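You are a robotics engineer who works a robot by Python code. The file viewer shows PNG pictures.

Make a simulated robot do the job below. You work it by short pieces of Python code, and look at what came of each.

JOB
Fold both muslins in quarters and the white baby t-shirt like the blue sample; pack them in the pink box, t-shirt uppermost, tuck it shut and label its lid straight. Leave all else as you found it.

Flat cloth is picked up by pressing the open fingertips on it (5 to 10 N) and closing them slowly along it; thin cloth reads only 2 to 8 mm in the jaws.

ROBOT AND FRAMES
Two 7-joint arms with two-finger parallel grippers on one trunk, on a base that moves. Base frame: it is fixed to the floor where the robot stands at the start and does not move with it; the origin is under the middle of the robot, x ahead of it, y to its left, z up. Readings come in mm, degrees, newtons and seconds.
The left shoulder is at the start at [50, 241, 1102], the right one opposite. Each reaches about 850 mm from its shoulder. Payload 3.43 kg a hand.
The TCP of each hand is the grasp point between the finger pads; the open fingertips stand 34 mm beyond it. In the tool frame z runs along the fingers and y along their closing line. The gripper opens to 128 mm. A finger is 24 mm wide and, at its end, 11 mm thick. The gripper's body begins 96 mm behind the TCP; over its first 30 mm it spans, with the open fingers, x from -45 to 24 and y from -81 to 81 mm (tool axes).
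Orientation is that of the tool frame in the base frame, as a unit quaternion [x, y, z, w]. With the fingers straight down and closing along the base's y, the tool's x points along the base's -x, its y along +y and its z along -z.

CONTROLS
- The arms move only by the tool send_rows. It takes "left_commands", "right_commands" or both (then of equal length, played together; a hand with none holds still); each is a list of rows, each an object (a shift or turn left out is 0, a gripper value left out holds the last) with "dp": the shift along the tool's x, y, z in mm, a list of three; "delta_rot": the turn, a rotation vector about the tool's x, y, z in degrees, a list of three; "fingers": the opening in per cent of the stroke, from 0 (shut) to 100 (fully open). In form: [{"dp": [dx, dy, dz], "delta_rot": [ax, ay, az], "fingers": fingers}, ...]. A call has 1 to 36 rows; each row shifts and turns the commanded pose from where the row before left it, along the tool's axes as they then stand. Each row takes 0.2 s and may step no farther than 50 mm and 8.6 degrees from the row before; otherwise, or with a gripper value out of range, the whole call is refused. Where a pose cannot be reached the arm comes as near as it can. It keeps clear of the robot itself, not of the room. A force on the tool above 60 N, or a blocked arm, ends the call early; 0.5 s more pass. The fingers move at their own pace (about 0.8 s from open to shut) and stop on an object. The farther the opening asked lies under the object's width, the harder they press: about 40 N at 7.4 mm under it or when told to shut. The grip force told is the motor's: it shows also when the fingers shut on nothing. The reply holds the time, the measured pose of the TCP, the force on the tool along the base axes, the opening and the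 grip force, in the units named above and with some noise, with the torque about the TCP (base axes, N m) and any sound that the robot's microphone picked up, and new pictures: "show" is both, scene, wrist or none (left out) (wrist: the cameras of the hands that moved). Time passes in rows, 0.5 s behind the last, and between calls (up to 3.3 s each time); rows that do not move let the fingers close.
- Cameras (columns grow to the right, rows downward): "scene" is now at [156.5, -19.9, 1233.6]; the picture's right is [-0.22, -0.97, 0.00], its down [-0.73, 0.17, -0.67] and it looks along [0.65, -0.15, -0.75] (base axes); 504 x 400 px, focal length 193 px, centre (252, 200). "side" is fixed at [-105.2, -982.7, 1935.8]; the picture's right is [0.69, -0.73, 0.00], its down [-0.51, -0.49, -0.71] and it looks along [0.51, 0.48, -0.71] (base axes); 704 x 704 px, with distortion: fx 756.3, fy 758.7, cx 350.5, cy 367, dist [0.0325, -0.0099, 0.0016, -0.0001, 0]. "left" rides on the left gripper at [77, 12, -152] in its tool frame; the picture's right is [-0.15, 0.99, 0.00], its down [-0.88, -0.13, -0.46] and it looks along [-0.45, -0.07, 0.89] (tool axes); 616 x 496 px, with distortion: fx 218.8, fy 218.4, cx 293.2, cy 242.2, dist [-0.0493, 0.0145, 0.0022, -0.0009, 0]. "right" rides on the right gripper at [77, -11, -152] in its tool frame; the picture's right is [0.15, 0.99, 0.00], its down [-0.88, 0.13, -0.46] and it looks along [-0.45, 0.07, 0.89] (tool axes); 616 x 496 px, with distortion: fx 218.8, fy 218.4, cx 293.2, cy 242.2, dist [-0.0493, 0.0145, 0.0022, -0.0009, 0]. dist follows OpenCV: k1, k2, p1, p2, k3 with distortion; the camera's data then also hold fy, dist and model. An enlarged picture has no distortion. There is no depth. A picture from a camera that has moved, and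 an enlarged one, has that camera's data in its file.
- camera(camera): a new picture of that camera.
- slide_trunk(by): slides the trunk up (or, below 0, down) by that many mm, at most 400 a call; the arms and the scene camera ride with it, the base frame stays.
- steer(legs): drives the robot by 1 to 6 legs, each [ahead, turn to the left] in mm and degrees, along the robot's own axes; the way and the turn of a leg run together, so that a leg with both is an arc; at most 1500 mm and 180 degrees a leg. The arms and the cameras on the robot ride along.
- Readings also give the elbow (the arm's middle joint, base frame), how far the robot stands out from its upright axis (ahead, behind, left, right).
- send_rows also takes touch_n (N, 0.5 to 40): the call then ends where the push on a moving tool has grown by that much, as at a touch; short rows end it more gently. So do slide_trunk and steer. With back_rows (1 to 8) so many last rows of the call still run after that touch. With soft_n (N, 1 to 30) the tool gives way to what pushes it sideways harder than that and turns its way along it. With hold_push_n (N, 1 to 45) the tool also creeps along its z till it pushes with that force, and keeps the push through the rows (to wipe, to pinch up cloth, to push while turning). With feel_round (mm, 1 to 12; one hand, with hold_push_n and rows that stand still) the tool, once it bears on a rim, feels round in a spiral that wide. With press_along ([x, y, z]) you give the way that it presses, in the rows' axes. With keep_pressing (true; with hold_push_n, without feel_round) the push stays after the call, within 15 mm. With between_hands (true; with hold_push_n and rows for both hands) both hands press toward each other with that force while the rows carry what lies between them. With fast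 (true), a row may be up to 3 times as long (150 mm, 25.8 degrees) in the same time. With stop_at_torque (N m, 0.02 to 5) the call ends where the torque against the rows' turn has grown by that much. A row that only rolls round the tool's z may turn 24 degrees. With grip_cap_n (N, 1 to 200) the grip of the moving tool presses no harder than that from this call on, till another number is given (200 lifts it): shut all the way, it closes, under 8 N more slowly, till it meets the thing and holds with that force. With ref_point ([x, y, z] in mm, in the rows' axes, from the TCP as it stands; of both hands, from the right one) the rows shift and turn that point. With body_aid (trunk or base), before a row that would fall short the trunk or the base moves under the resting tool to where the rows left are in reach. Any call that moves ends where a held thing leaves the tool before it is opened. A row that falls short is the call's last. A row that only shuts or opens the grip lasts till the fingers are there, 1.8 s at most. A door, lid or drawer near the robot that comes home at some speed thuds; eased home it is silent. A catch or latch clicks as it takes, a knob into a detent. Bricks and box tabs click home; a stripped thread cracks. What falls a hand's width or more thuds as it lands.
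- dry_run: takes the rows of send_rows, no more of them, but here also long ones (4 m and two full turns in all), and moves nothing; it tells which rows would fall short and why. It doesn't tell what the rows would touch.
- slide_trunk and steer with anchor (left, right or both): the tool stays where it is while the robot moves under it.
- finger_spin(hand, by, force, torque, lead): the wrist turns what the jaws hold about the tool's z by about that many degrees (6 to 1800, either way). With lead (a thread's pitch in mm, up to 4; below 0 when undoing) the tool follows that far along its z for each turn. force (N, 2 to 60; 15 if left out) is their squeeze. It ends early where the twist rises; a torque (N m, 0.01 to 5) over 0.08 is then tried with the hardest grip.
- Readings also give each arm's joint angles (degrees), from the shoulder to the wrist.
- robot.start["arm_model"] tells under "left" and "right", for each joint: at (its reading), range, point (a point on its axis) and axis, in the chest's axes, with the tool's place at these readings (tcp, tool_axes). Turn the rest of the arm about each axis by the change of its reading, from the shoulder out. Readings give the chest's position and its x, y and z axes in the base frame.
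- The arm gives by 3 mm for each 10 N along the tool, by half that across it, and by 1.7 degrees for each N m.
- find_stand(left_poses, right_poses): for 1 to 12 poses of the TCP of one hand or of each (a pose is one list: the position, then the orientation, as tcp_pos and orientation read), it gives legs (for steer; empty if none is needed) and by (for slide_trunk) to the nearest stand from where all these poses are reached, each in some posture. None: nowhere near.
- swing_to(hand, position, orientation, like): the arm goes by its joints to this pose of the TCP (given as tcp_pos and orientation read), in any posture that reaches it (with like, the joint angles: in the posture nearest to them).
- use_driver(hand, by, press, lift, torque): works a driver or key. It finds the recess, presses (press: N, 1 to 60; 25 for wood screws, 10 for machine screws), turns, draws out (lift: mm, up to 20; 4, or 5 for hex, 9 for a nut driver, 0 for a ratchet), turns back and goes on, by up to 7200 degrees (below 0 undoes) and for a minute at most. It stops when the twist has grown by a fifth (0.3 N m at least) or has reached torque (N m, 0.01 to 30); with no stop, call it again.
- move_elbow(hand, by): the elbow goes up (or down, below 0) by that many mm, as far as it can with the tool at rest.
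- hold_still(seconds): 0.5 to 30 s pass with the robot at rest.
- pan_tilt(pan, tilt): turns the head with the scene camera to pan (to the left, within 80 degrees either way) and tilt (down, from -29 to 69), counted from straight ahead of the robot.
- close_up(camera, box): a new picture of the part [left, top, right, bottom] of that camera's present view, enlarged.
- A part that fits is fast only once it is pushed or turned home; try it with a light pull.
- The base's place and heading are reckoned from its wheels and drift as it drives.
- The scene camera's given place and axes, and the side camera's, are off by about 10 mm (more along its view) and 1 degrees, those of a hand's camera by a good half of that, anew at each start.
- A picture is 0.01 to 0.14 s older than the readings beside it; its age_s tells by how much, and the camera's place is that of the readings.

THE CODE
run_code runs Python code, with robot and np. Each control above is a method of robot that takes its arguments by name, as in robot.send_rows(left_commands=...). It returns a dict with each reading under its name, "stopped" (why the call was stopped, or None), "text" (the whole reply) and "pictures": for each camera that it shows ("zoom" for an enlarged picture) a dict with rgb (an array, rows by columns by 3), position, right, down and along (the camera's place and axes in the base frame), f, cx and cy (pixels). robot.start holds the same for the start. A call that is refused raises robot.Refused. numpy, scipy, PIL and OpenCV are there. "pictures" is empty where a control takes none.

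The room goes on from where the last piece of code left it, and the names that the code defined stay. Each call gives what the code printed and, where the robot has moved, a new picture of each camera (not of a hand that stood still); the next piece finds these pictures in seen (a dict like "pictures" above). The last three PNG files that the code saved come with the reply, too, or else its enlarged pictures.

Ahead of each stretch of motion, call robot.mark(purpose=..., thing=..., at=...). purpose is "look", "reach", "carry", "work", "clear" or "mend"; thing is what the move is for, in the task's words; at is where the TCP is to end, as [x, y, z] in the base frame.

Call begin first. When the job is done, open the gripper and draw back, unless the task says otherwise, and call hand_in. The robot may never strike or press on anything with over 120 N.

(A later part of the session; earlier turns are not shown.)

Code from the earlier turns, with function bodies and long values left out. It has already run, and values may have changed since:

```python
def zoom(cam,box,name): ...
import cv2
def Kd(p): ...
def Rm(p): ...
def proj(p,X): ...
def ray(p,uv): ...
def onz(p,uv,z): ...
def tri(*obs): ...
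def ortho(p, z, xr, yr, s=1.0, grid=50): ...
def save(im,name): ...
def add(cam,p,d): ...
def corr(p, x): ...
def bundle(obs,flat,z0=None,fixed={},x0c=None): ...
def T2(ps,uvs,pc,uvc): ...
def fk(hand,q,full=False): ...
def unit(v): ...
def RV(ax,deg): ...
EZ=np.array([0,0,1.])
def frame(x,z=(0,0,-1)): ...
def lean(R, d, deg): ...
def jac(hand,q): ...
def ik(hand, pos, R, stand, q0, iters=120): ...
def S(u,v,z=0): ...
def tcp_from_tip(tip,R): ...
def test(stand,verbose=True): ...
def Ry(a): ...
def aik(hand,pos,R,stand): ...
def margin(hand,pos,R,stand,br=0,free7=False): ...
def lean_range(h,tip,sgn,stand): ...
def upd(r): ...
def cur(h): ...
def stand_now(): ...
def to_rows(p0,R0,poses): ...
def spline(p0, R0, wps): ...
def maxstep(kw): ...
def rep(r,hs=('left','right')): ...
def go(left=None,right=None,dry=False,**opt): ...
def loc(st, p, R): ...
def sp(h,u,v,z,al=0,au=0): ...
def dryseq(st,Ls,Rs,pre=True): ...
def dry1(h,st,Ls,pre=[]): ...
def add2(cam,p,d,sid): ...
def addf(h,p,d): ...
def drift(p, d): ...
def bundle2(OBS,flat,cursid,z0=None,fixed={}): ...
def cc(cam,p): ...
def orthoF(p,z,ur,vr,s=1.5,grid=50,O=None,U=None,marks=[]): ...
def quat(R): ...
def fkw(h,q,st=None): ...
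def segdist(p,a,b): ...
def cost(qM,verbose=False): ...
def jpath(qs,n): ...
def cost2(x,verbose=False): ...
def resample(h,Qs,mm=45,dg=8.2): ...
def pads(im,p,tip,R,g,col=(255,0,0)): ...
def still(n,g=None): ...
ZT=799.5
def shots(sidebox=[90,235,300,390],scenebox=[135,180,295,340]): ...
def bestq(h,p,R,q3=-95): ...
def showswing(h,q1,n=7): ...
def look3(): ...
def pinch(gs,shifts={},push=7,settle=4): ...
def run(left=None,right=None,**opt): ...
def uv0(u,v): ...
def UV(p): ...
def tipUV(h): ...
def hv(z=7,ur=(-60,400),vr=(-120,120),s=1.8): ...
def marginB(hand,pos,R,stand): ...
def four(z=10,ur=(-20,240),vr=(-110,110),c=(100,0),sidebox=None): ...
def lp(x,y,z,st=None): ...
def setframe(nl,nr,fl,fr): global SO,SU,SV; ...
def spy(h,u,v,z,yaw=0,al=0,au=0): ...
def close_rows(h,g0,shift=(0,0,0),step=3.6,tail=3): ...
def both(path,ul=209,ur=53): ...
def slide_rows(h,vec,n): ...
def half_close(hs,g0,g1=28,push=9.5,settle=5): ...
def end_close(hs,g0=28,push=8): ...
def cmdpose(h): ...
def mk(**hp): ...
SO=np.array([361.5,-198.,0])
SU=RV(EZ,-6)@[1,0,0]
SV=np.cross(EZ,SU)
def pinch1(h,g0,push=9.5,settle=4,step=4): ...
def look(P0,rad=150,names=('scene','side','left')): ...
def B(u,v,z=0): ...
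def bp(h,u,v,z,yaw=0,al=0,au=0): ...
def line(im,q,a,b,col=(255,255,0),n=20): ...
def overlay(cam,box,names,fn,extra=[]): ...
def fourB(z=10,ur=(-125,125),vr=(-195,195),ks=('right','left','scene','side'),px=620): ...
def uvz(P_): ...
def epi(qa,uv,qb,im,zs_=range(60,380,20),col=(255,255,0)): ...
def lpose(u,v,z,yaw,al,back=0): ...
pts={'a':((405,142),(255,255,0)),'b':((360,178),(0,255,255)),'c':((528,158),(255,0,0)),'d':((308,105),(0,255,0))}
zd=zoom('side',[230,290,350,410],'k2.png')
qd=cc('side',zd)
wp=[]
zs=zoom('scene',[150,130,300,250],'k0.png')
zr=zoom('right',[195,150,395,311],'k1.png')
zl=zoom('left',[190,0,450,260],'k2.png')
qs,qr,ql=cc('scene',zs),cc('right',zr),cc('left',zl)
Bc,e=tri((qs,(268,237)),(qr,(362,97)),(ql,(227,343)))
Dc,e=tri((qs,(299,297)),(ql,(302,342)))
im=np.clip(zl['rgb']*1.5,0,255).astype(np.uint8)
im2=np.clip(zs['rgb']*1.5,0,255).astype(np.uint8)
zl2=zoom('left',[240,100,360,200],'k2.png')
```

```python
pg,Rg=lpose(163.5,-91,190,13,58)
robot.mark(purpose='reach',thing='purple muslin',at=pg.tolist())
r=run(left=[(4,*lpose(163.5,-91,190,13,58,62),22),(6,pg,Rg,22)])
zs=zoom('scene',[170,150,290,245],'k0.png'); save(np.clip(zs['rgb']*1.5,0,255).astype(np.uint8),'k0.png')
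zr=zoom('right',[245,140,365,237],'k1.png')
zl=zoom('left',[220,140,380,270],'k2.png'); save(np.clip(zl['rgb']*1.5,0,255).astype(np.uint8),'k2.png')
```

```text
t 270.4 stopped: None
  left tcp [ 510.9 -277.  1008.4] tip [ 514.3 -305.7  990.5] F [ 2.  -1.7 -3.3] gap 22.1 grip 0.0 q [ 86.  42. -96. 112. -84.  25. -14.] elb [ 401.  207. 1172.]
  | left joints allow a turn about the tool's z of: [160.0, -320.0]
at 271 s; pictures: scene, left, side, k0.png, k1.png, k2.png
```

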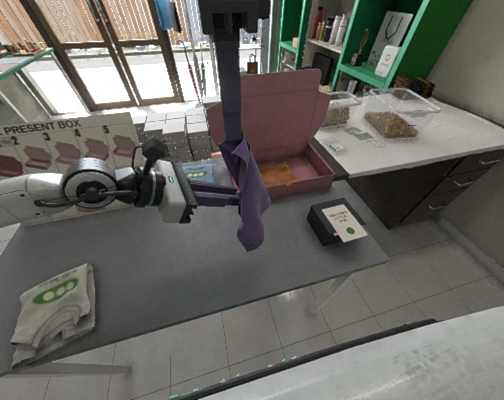

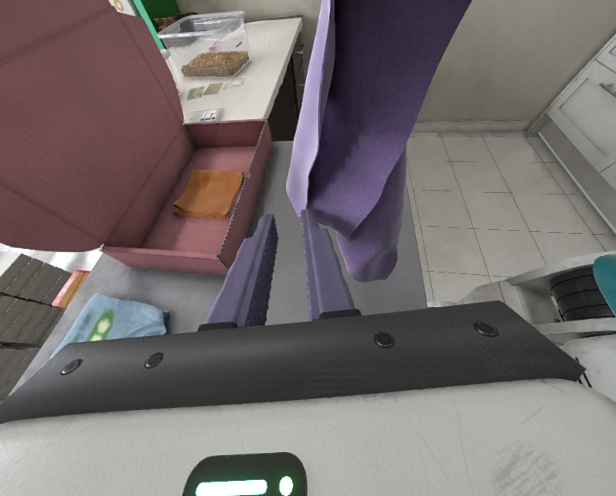

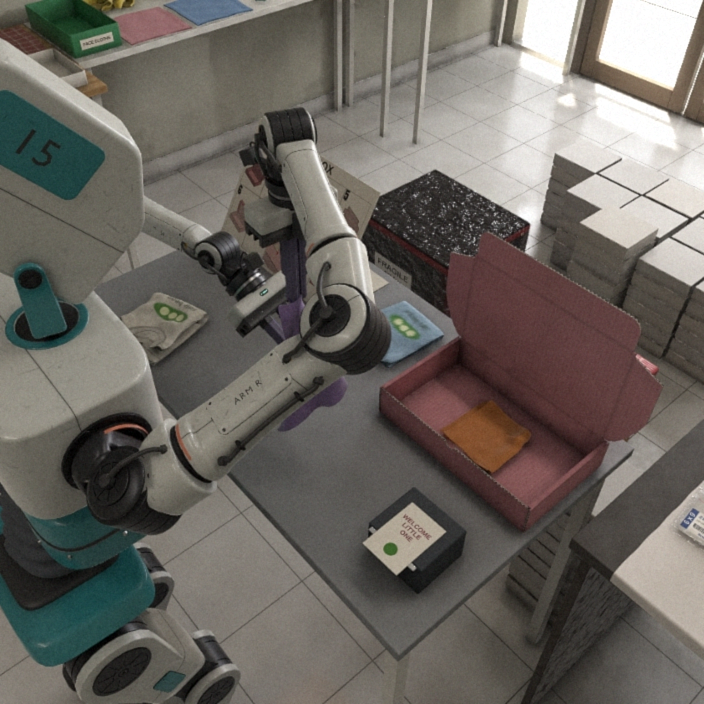

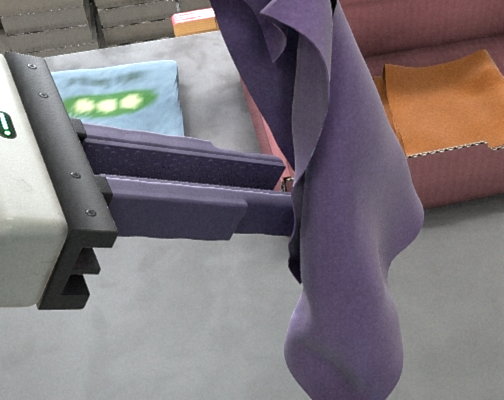

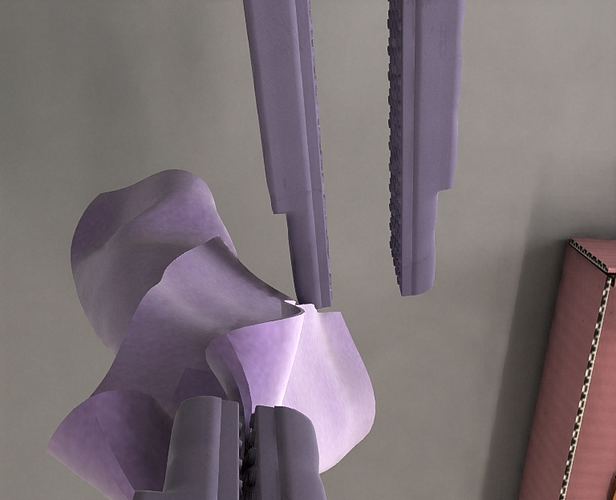

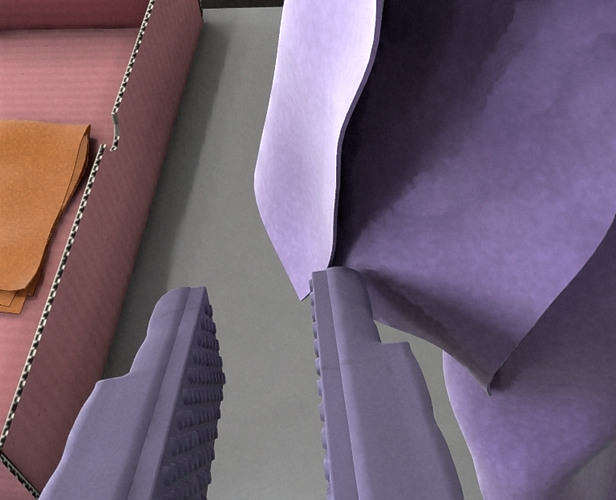

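```python
pg,Rg=lpose(160,-93,190,13,58)
robot.mark(purpose='mend',thing='purple muslin',at=pg.tolist())
r=run(left=[(3,*lpose(162,-91,190,13,58,30),32),(2,*lpose(160,-92,190,13,58,30),32),(4,pg,Rg,32)])
zs=zoom('scene',[170,150,290,245],'k0.png'); save(np.clip(zs['rgb']*1.5,0,255).astype(np.uint8),'k0.png')
zr=zoom('right',[245,140,365,237],'k1.png')
zl=zoom('left',[220,140,380,270],'k2.png'); save(np.clip(zl['rgb']*1.5,0,255).astype(np.uint8),'k2.png')
```

```text
t 273.0 stopped: None
  left tcp [ 507.3 -279.3 1007. ] tip [ 510.9 -307.9  989. ] F [ 1.5 -1.5 -2. ] gap 32.2 grip 0.0 q [ 86.  42. -96. 113. -87.  25. -11.] elb [ 401.  206. 1172.]
  | left joints allow a turn about the tool's z of: [160.0, -330.0]
at 273 s; pictures: scene, left, side, k0.png, k1.png, k2.png
```

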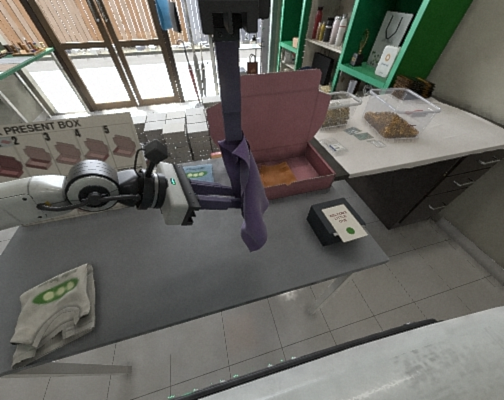

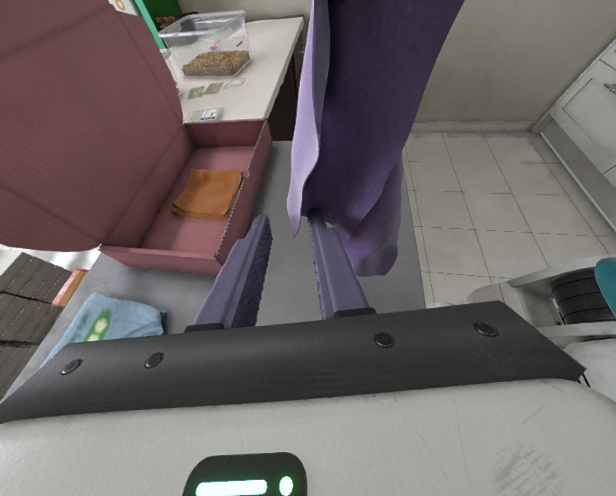

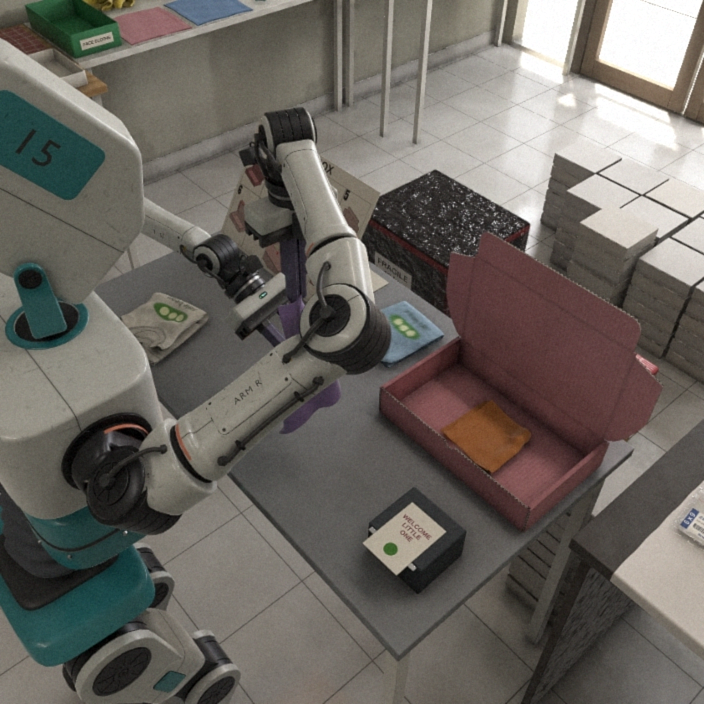

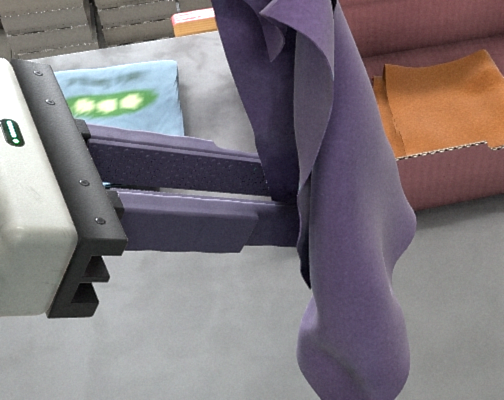

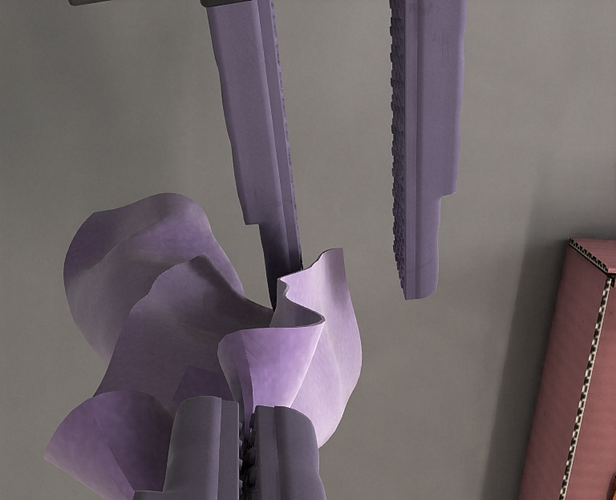

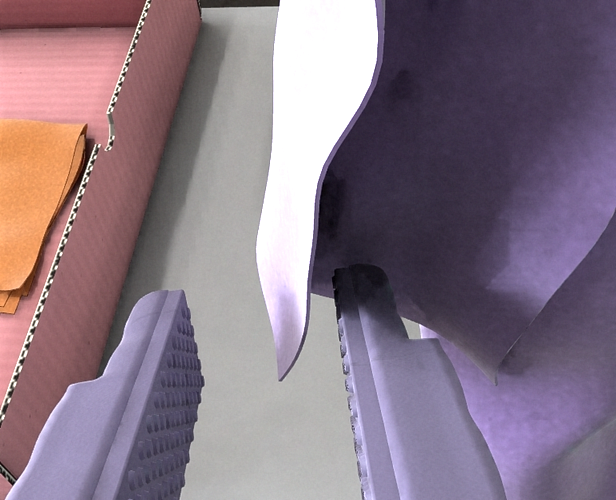

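```python
robot.mark(purpose='work',thing='purple muslin',at=lpose(120,95,300,0,14)[0].tolist())
r=upd(robot.send_rows(left_commands=still(1,0)+still(2))); rep(r,['left'])
if r['left_finger_gap']>0.5:
    L=[];Rr=[]
    for n,th,c in ((5,25,(130,-88,368)),(5,55,(122,-88,338)),(6,90,(120,-88,300))):
        d=180; t_=np.radians(th); f=th/90
        L.append((n,*lpose(c[0]+30*(1-f),c[1]+d*np.sin(t_),c[2]-d*np.cos(t_),13*(1-f),58-44*f),0))
        Rr.append((n,*spy('right',*c,-4+4*f,-12*f),0))
    r=run(left=L,right=Rr)
    Pc=look(S(120,0,190),200,('scene','side'))
```

```text
t 274.3 stopped: None
  left tcp [ 507.2 -279.4 1006.9] tip [ 510.8 -308.   988.9] F [ 1.4 -1.4 -2. ] gap 1.8 grip 39.6 q [ 86.  42. -96. 113. -87.  25. -11.] elb [ 402.  206. 1172.]
  | left joints allow a turn about the tool's z of: [160.0, -330.0]
t 278.2 stopped: None
  left tcp [ 490.7 -111.  1132.4] tip [ 489.9 -119.1 1099.4] F [-0.3 -3.  -2.1] gap 1.8 grip 40.3 q [116.  43. -91. 104. -61.  88. -26.] elb [ 376.  213. 1297.]
  right tcp [ 470.6 -304.1 1132.8] tip [ 471.5 -297.1 1099.5] F [0.2 2.9 2.1] gap 1.6 grip 39.6 q [114.  31. -88.  99. -64.  89. -20.] elb [ 319. -609. 1303.]
  | left joints allow a turn about the tool's z of: [150.0, -220.0]
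  | right joints allow a turn about the tool's z of: [230.0, -160.0]
at 279 s; pictures: scene, right, left, side, k0.png, k1.png
```

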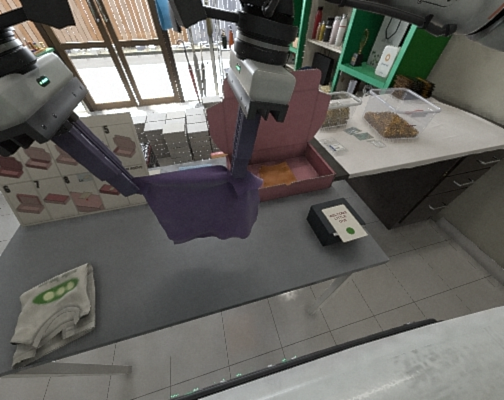

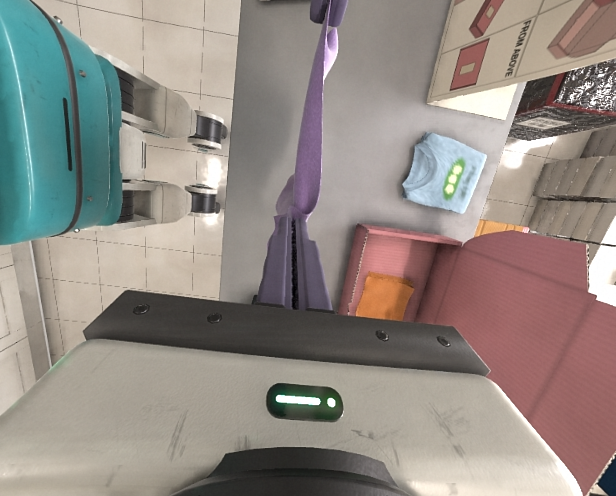

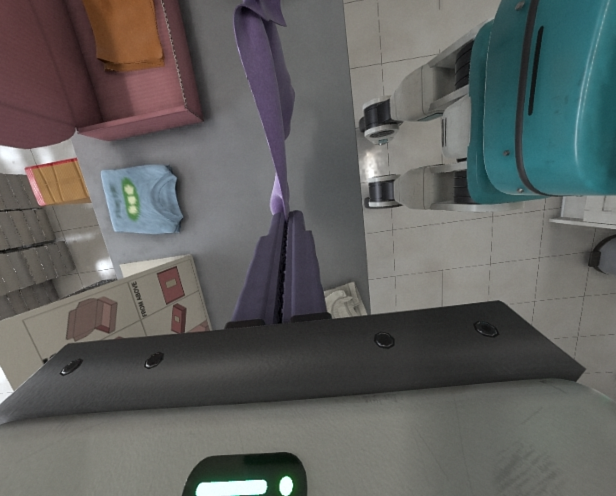

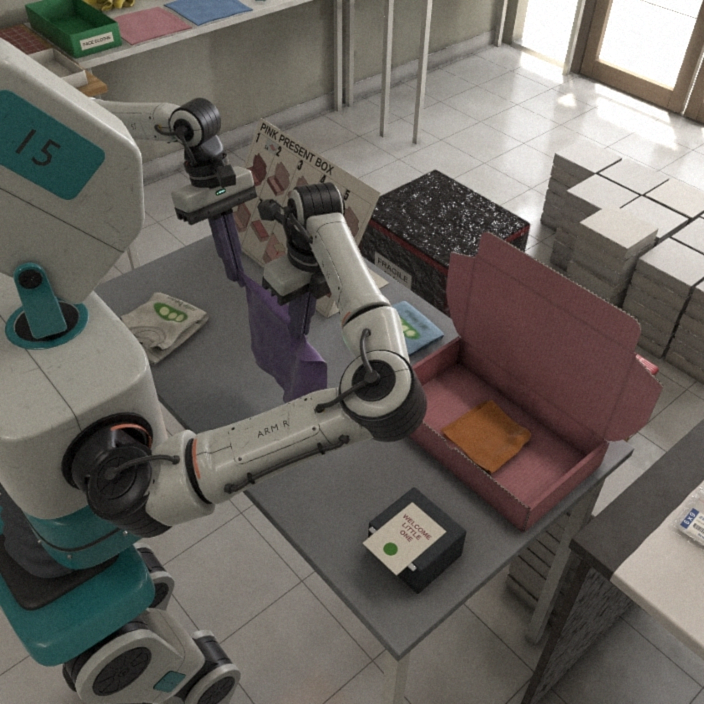

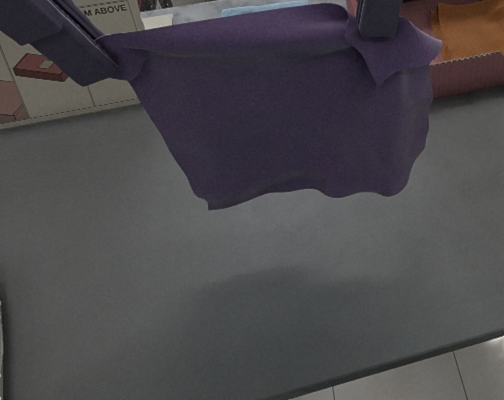

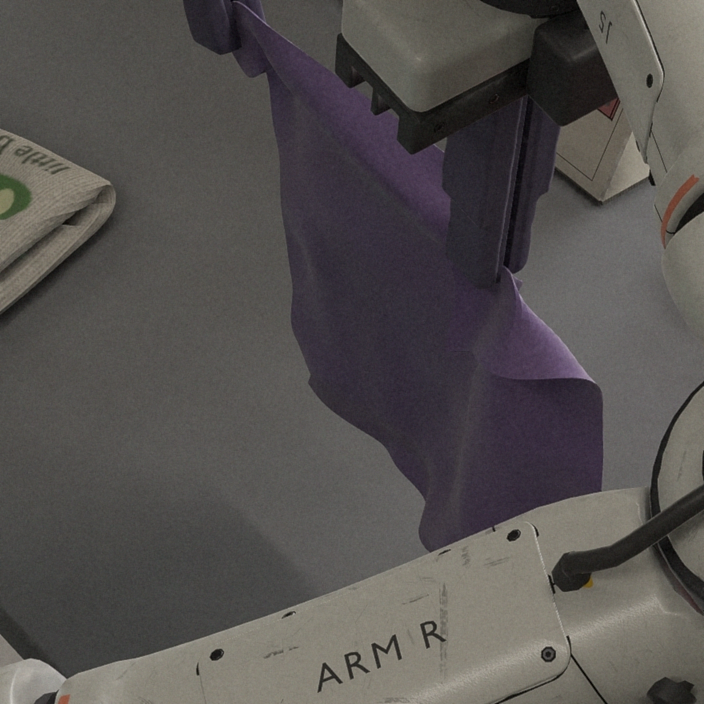

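```python
print(tipUV('left'),tipUV('right'))
zs=zoom('scene',[125,150,275,269],'k0.png'); qs=cc('scene',zs); save(np.clip(zs['rgb']*1.7,0,255).astype(np.uint8),'k0.png')
def vert(q,u0,vr,zr,s=1.6):
    vv,zz=np.meshgrid(np.arange(vr[1],vr[0],-1/s),np.arange(zr[1],zr[0],-1/s))
    Pw=SO+u0*SU+vv[...,None]*SV+(ZT+zz[...,None])*EZ
    uv=proj(q,Pw.reshape(-1,3)).reshape(*vv.shape,2).astype(np.float32)
    im=cv2.remap(q['rgb'],uv[...,0],uv[...,1],cv2.INTER_LINEAR); im=np.clip(im*1.6,0,255).astype(np.uint8)
    for v in range(int(np.ceil(vr[0]/20))*20,vr[1],20):
        x=int((vr[1]-v)*s); cv2.line(im,(x,0),(x,im.shape[0]),(200,200,0),1); cv2.putText(im,str(v),(x+1,10),0,0.33,(255,255,0),1)
    for z_ in range(int(np.ceil(zr[0]/20))*20,zr[1],20):
        y=int((zr[1]-z_)*s); cv2.line(im,(0,y),(im.shape[1],y),(200,200,0),1); cv2.putText(im,str(z_),(1,y-1),0,0.33,(255,255,0),1)
    return im
zd=zoom('side',[225,260,365,430],'k1.png'); qd=cc('side',zd)
save(np.hstack([vert(qs,120,(-180,140),(30,340)),vert(qd,120,(-180,140),(30,340))]),'k2.png')
```

```text
[119.5  91.9 299.9] [119.7 -87.1 300. ]
at 279 s; pictures: k0.png, k1.png, k2.png
```

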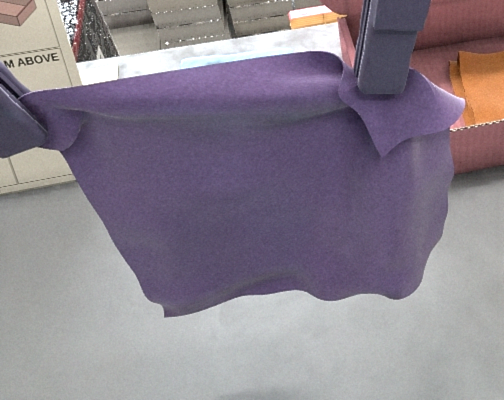

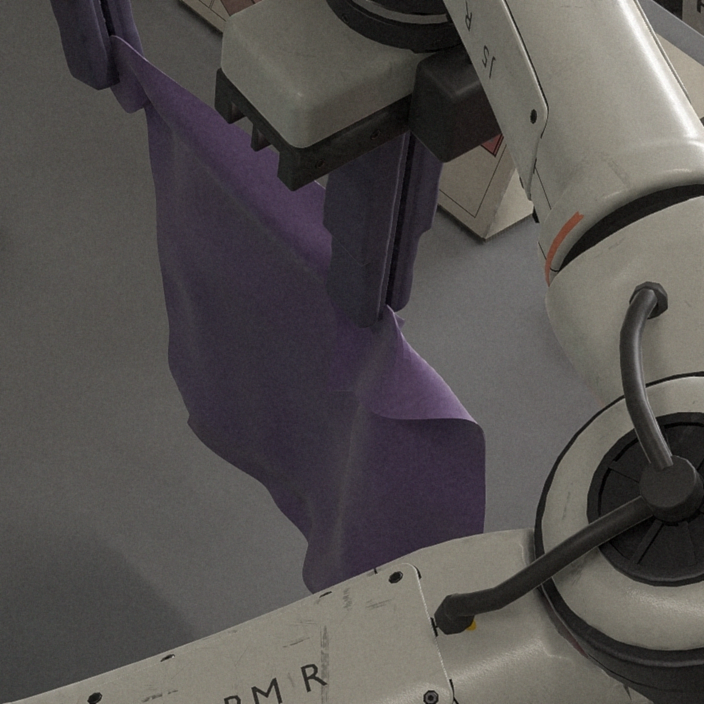

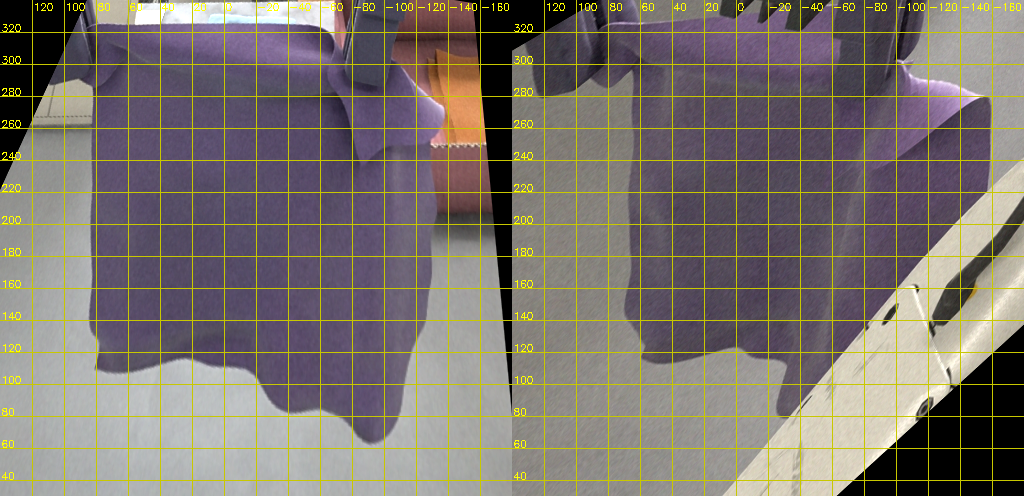

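```python
def two(u,z,au=0,dv=0,sp_=177,dl=(0,0)): 
    return sp('left',u+dl[0],2.5+dv+sp_/2,z+dl[1],14,au), sp('right',u,2.5+dv-sp_/2,z,-12,au)
def run2(wps,**opt):
    L=[];Rr=[]
    for w in wps:
        n,(l,r_),g=w
        gl,gr=g if isinstance(g,tuple) else (g,g)
        L.append((n,*l,gl)); Rr.append((n,*r_,gr))
    return run(left=L,right=Rr,**opt)
robot.mark(purpose='work',thing='purple muslin',at=two(62,105)[1][0].tolist())
r=run2([(8,two(-40,268,8),0),(3,two(-62,235,12),0),(5,two(-50,160,12),0),(5,two(5,120,8),0),(5,two(62,105,4),0)])
P=four(3,(-80,160),(-180,140))
```

```text
t 284.4 stopped: None
  left tcp [ 437.  -106.3  937.8] tip [ 433.8 -114.1  904.9] F [-0.4 -3.7 -1.4] gap 1.8 grip 39.9 q [  98.   48. -104.  121.  -82.   68.  -19.] elb [ 382.  234. 1218.]
  right tcp [ 414.5 -298.3  938.2] tip [ 412.7 -290.9  905.1] F [0.2 2.1 1.3] gap 1.6 grip 40.0 q [  97.   35. -103.  116.  -82.   68.  -11.] elb [ 328. -628. 1221.]
  | left joints allow a turn about the tool's z of: [150.0, -190.0]
  | right joints allow a turn about the tool's z of: [210.0, -160.0]
at 285 s; pictures: scene, right, left, side, k1.png, k2.png, o1.png
```

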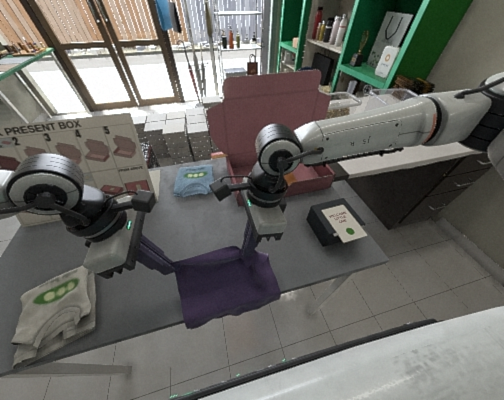

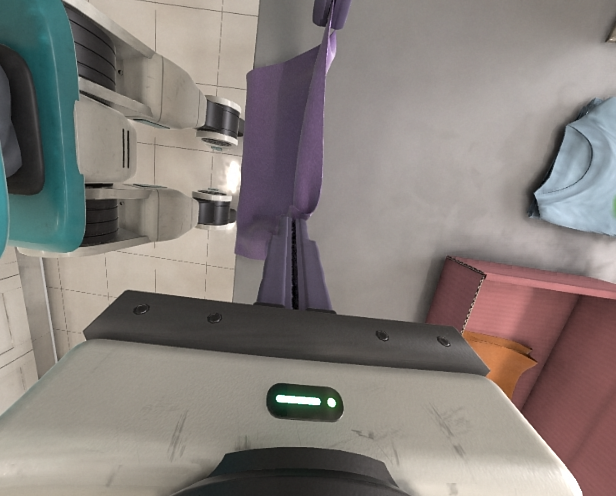

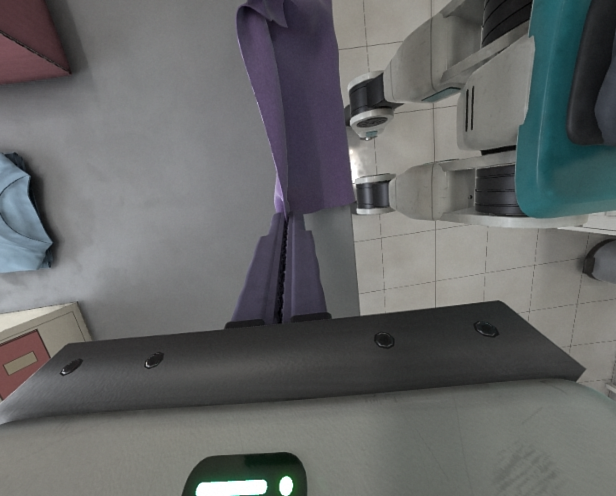

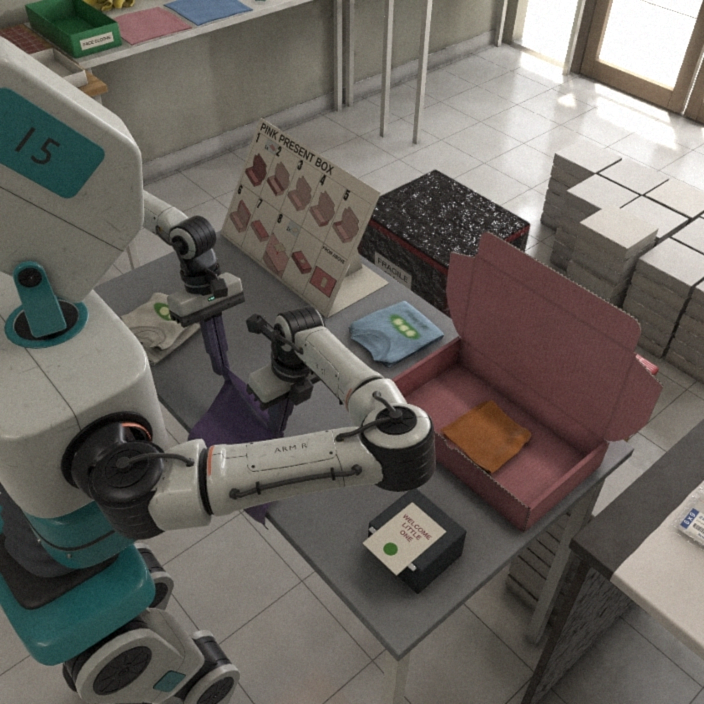

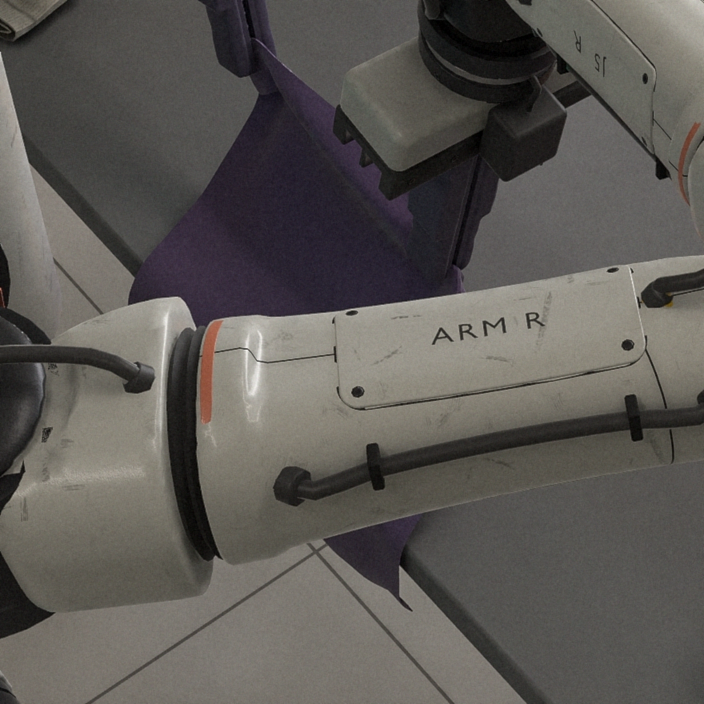

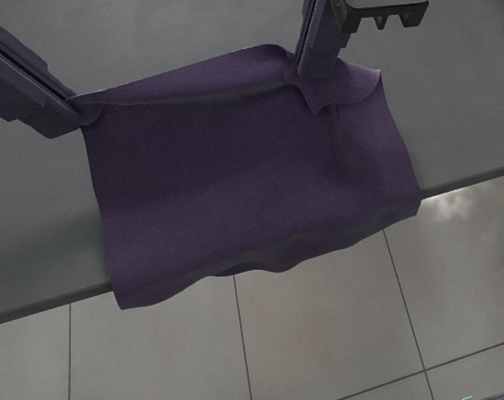

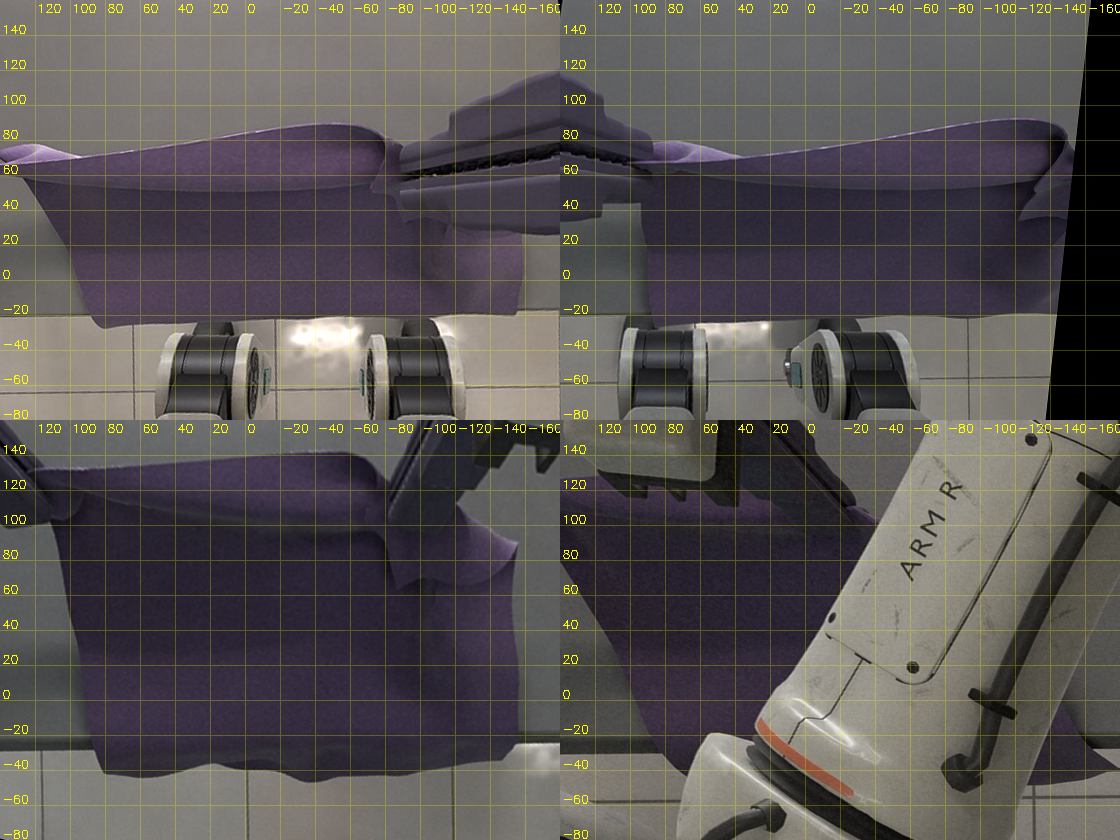

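```python
robot.mark(purpose='work',thing='purple muslin',at=two(92,94)[1][0].tolist())
r=run2([(4,two(92,94,0),0)])
P=four(3,(-80,160),(-180,140))
```

```text
t 286.7 stopped: None
  left tcp [ 462.7 -108.9  926.5] tip [ 461.9 -117.3  893.6] F [-0.7 -3.4 -1.8] gap 1.8 grip 40.0 q [  97.   48. -106.  119.  -86.   65.  -20.] elb [ 384.  232. 1215.]
  right tcp [ 444.3 -300.4  926.6] tip [ 445.2 -293.5  893.3] F [0.1 1.7 0.3] gap 1.6 grip 40.4 q [  96.   34. -104.  114.  -87.   67.  -12.] elb [ 333. -623. 1218.]
  | left joints allow a turn about the tool's z of: [150.0, -190.0]
  | right joints allow a turn about the tool's z of: [180.0, -160.0]
at 287 s; pictures: scene, right, left, side, k1.png, k2.png, o1.png
```

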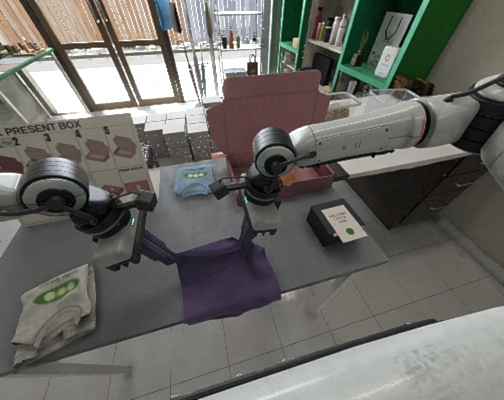

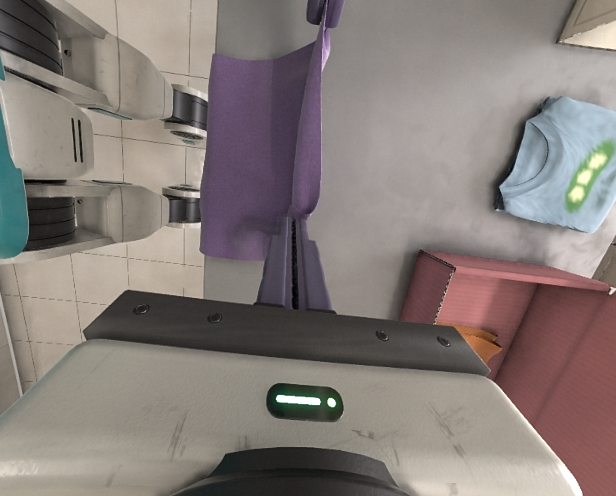

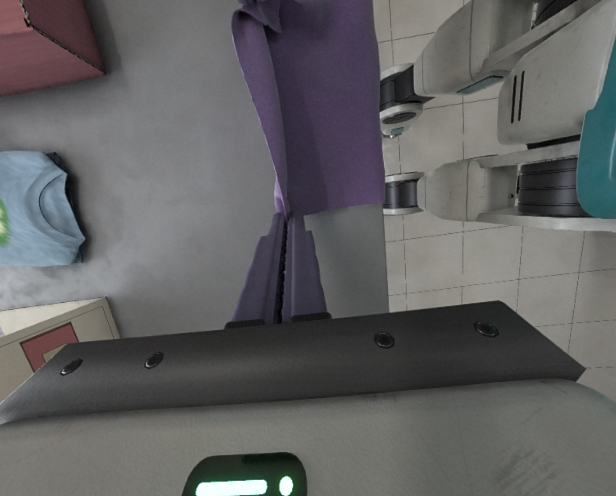

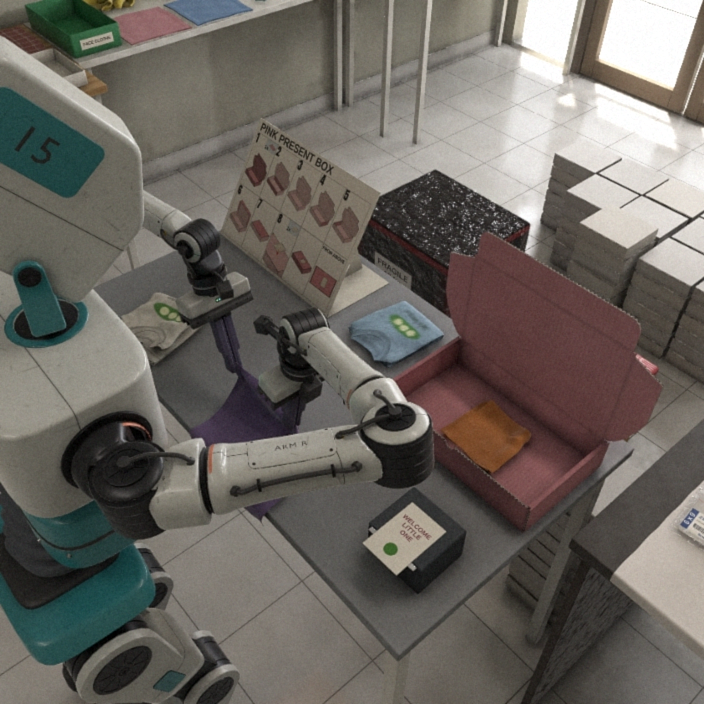

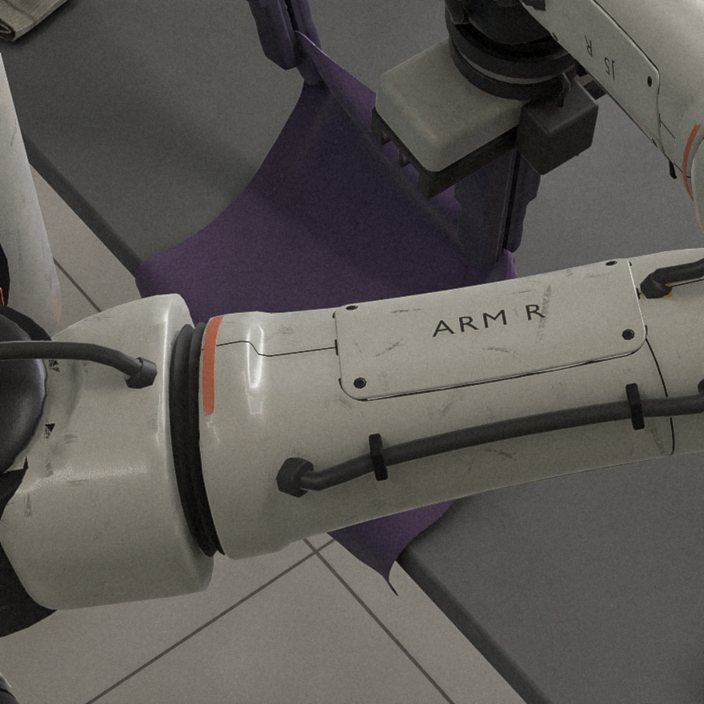

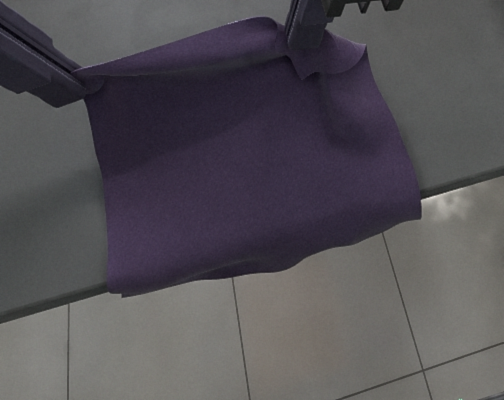

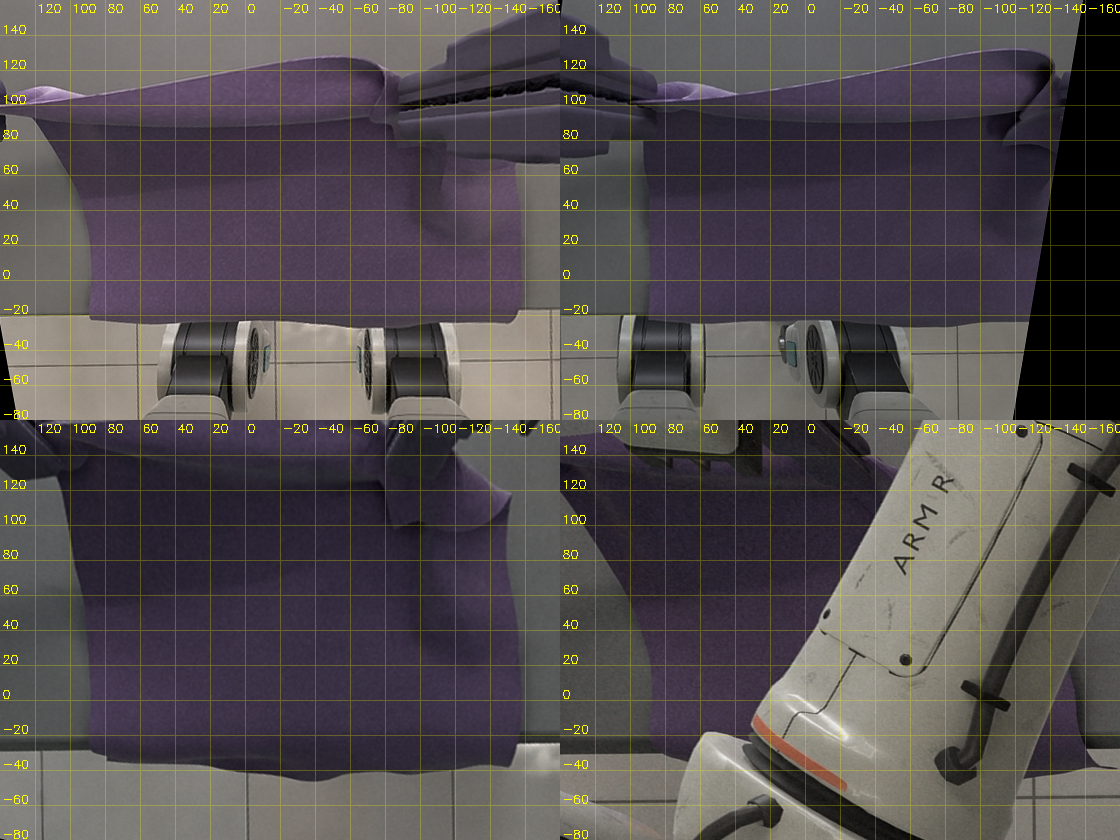

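```python
qs,qd=cc('scene',P['scene']),cc('side',P['side'])
Dd,e=tri((qs,(422,218)),(qd,(398,595))); print('D',uvz(Dd),e)
for z_ in (0,-10,-20,-30,-40): print(z_,uvz(onz(qs,(122,297),ZT+z_)),uvz(onz(qs,(280,272),ZT+z_)),uvz(onz(qs,(422,218),ZT+z_)))
zs=zoom('scene',[165,280,295,335],'k0.png'); save(np.clip(zs['rgb']*1.7,0,255).astype(np.uint8),'k0.png')
zd=zoom('side',[235,485,295,535],'k1.png')
```

```text
D [ -29.4 -159.   -30.5] [1.6122741716309086, 1.6122741716309186]
0 [-33.8  79.3   0. ] [-46.4 -36.3   0. ] [ -37.4 -152.6    0. ]
-10 [-31.6  81.7 -10. ] [-44.5 -36.1 -10. ] [ -35.3 -154.6  -10. ]
-20 [-29.5  84.1 -20. ] [-42.6 -35.9 -20. ] [ -33.2 -156.6  -20. ]
-30 [-27.3  86.4 -30. ] [-40.6 -35.7 -30. ] [ -31.1 -158.6  -30. ]
-40 [-25.1  88.8 -40. ] [-38.7 -35.5 -40. ] [ -29.  -160.6  -40. ]
at 287 s; pictures: k0.png, k1.png
```

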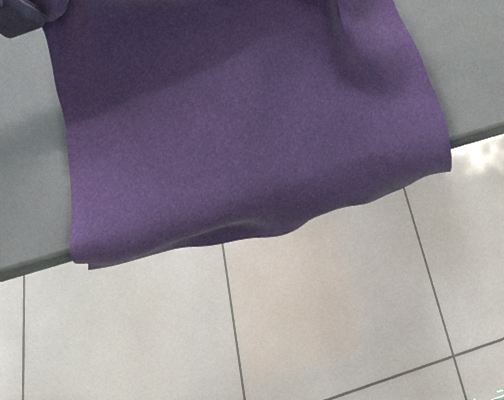

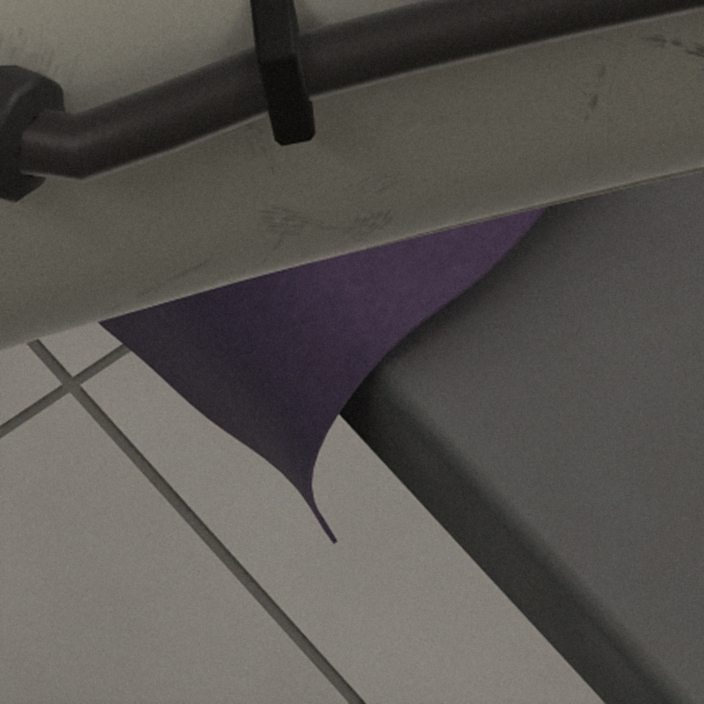

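```python
robot.mark(purpose='work',thing='purple muslin',at=two(-20,22)[1][0].tolist())
r=run2([(4,two(58,88,0),0),(3,two(28,70,0),0),(3,two(0,46,0),0),(3,two(-20,22,0,dl=(-4,0)),0)])
P=four(3,(-80,160),(-180,140))
```

```text
t 290.2 stopped: None
  left tcp [348.5 -97.1 854.4] tip [ 347.6 -105.3  821.4] F [ 0.3 -2.2 -1.3] gap 1.8 grip 39.9 q [  89.   51. -116.  138. -111.   59.    2.] elb [ 373.  245. 1176.]
  right tcp [ 330.8 -288.8  854.9] tip [ 331.5 -281.7  821.6] F [0.1 2.2 0.2] gap 1.6 grip 40.0 q [  90.   34. -114.  133. -110.   61.   12.] elb [ 333. -623. 1180.]
  | left joints allow a turn about the tool's z of: [190.0, -180.0]
  | right joints allow a turn about the tool's z of: [170.0, -200.0]
at 290 s; pictures: scene, right, left, side, k1.png, k2.png, o1.png
```

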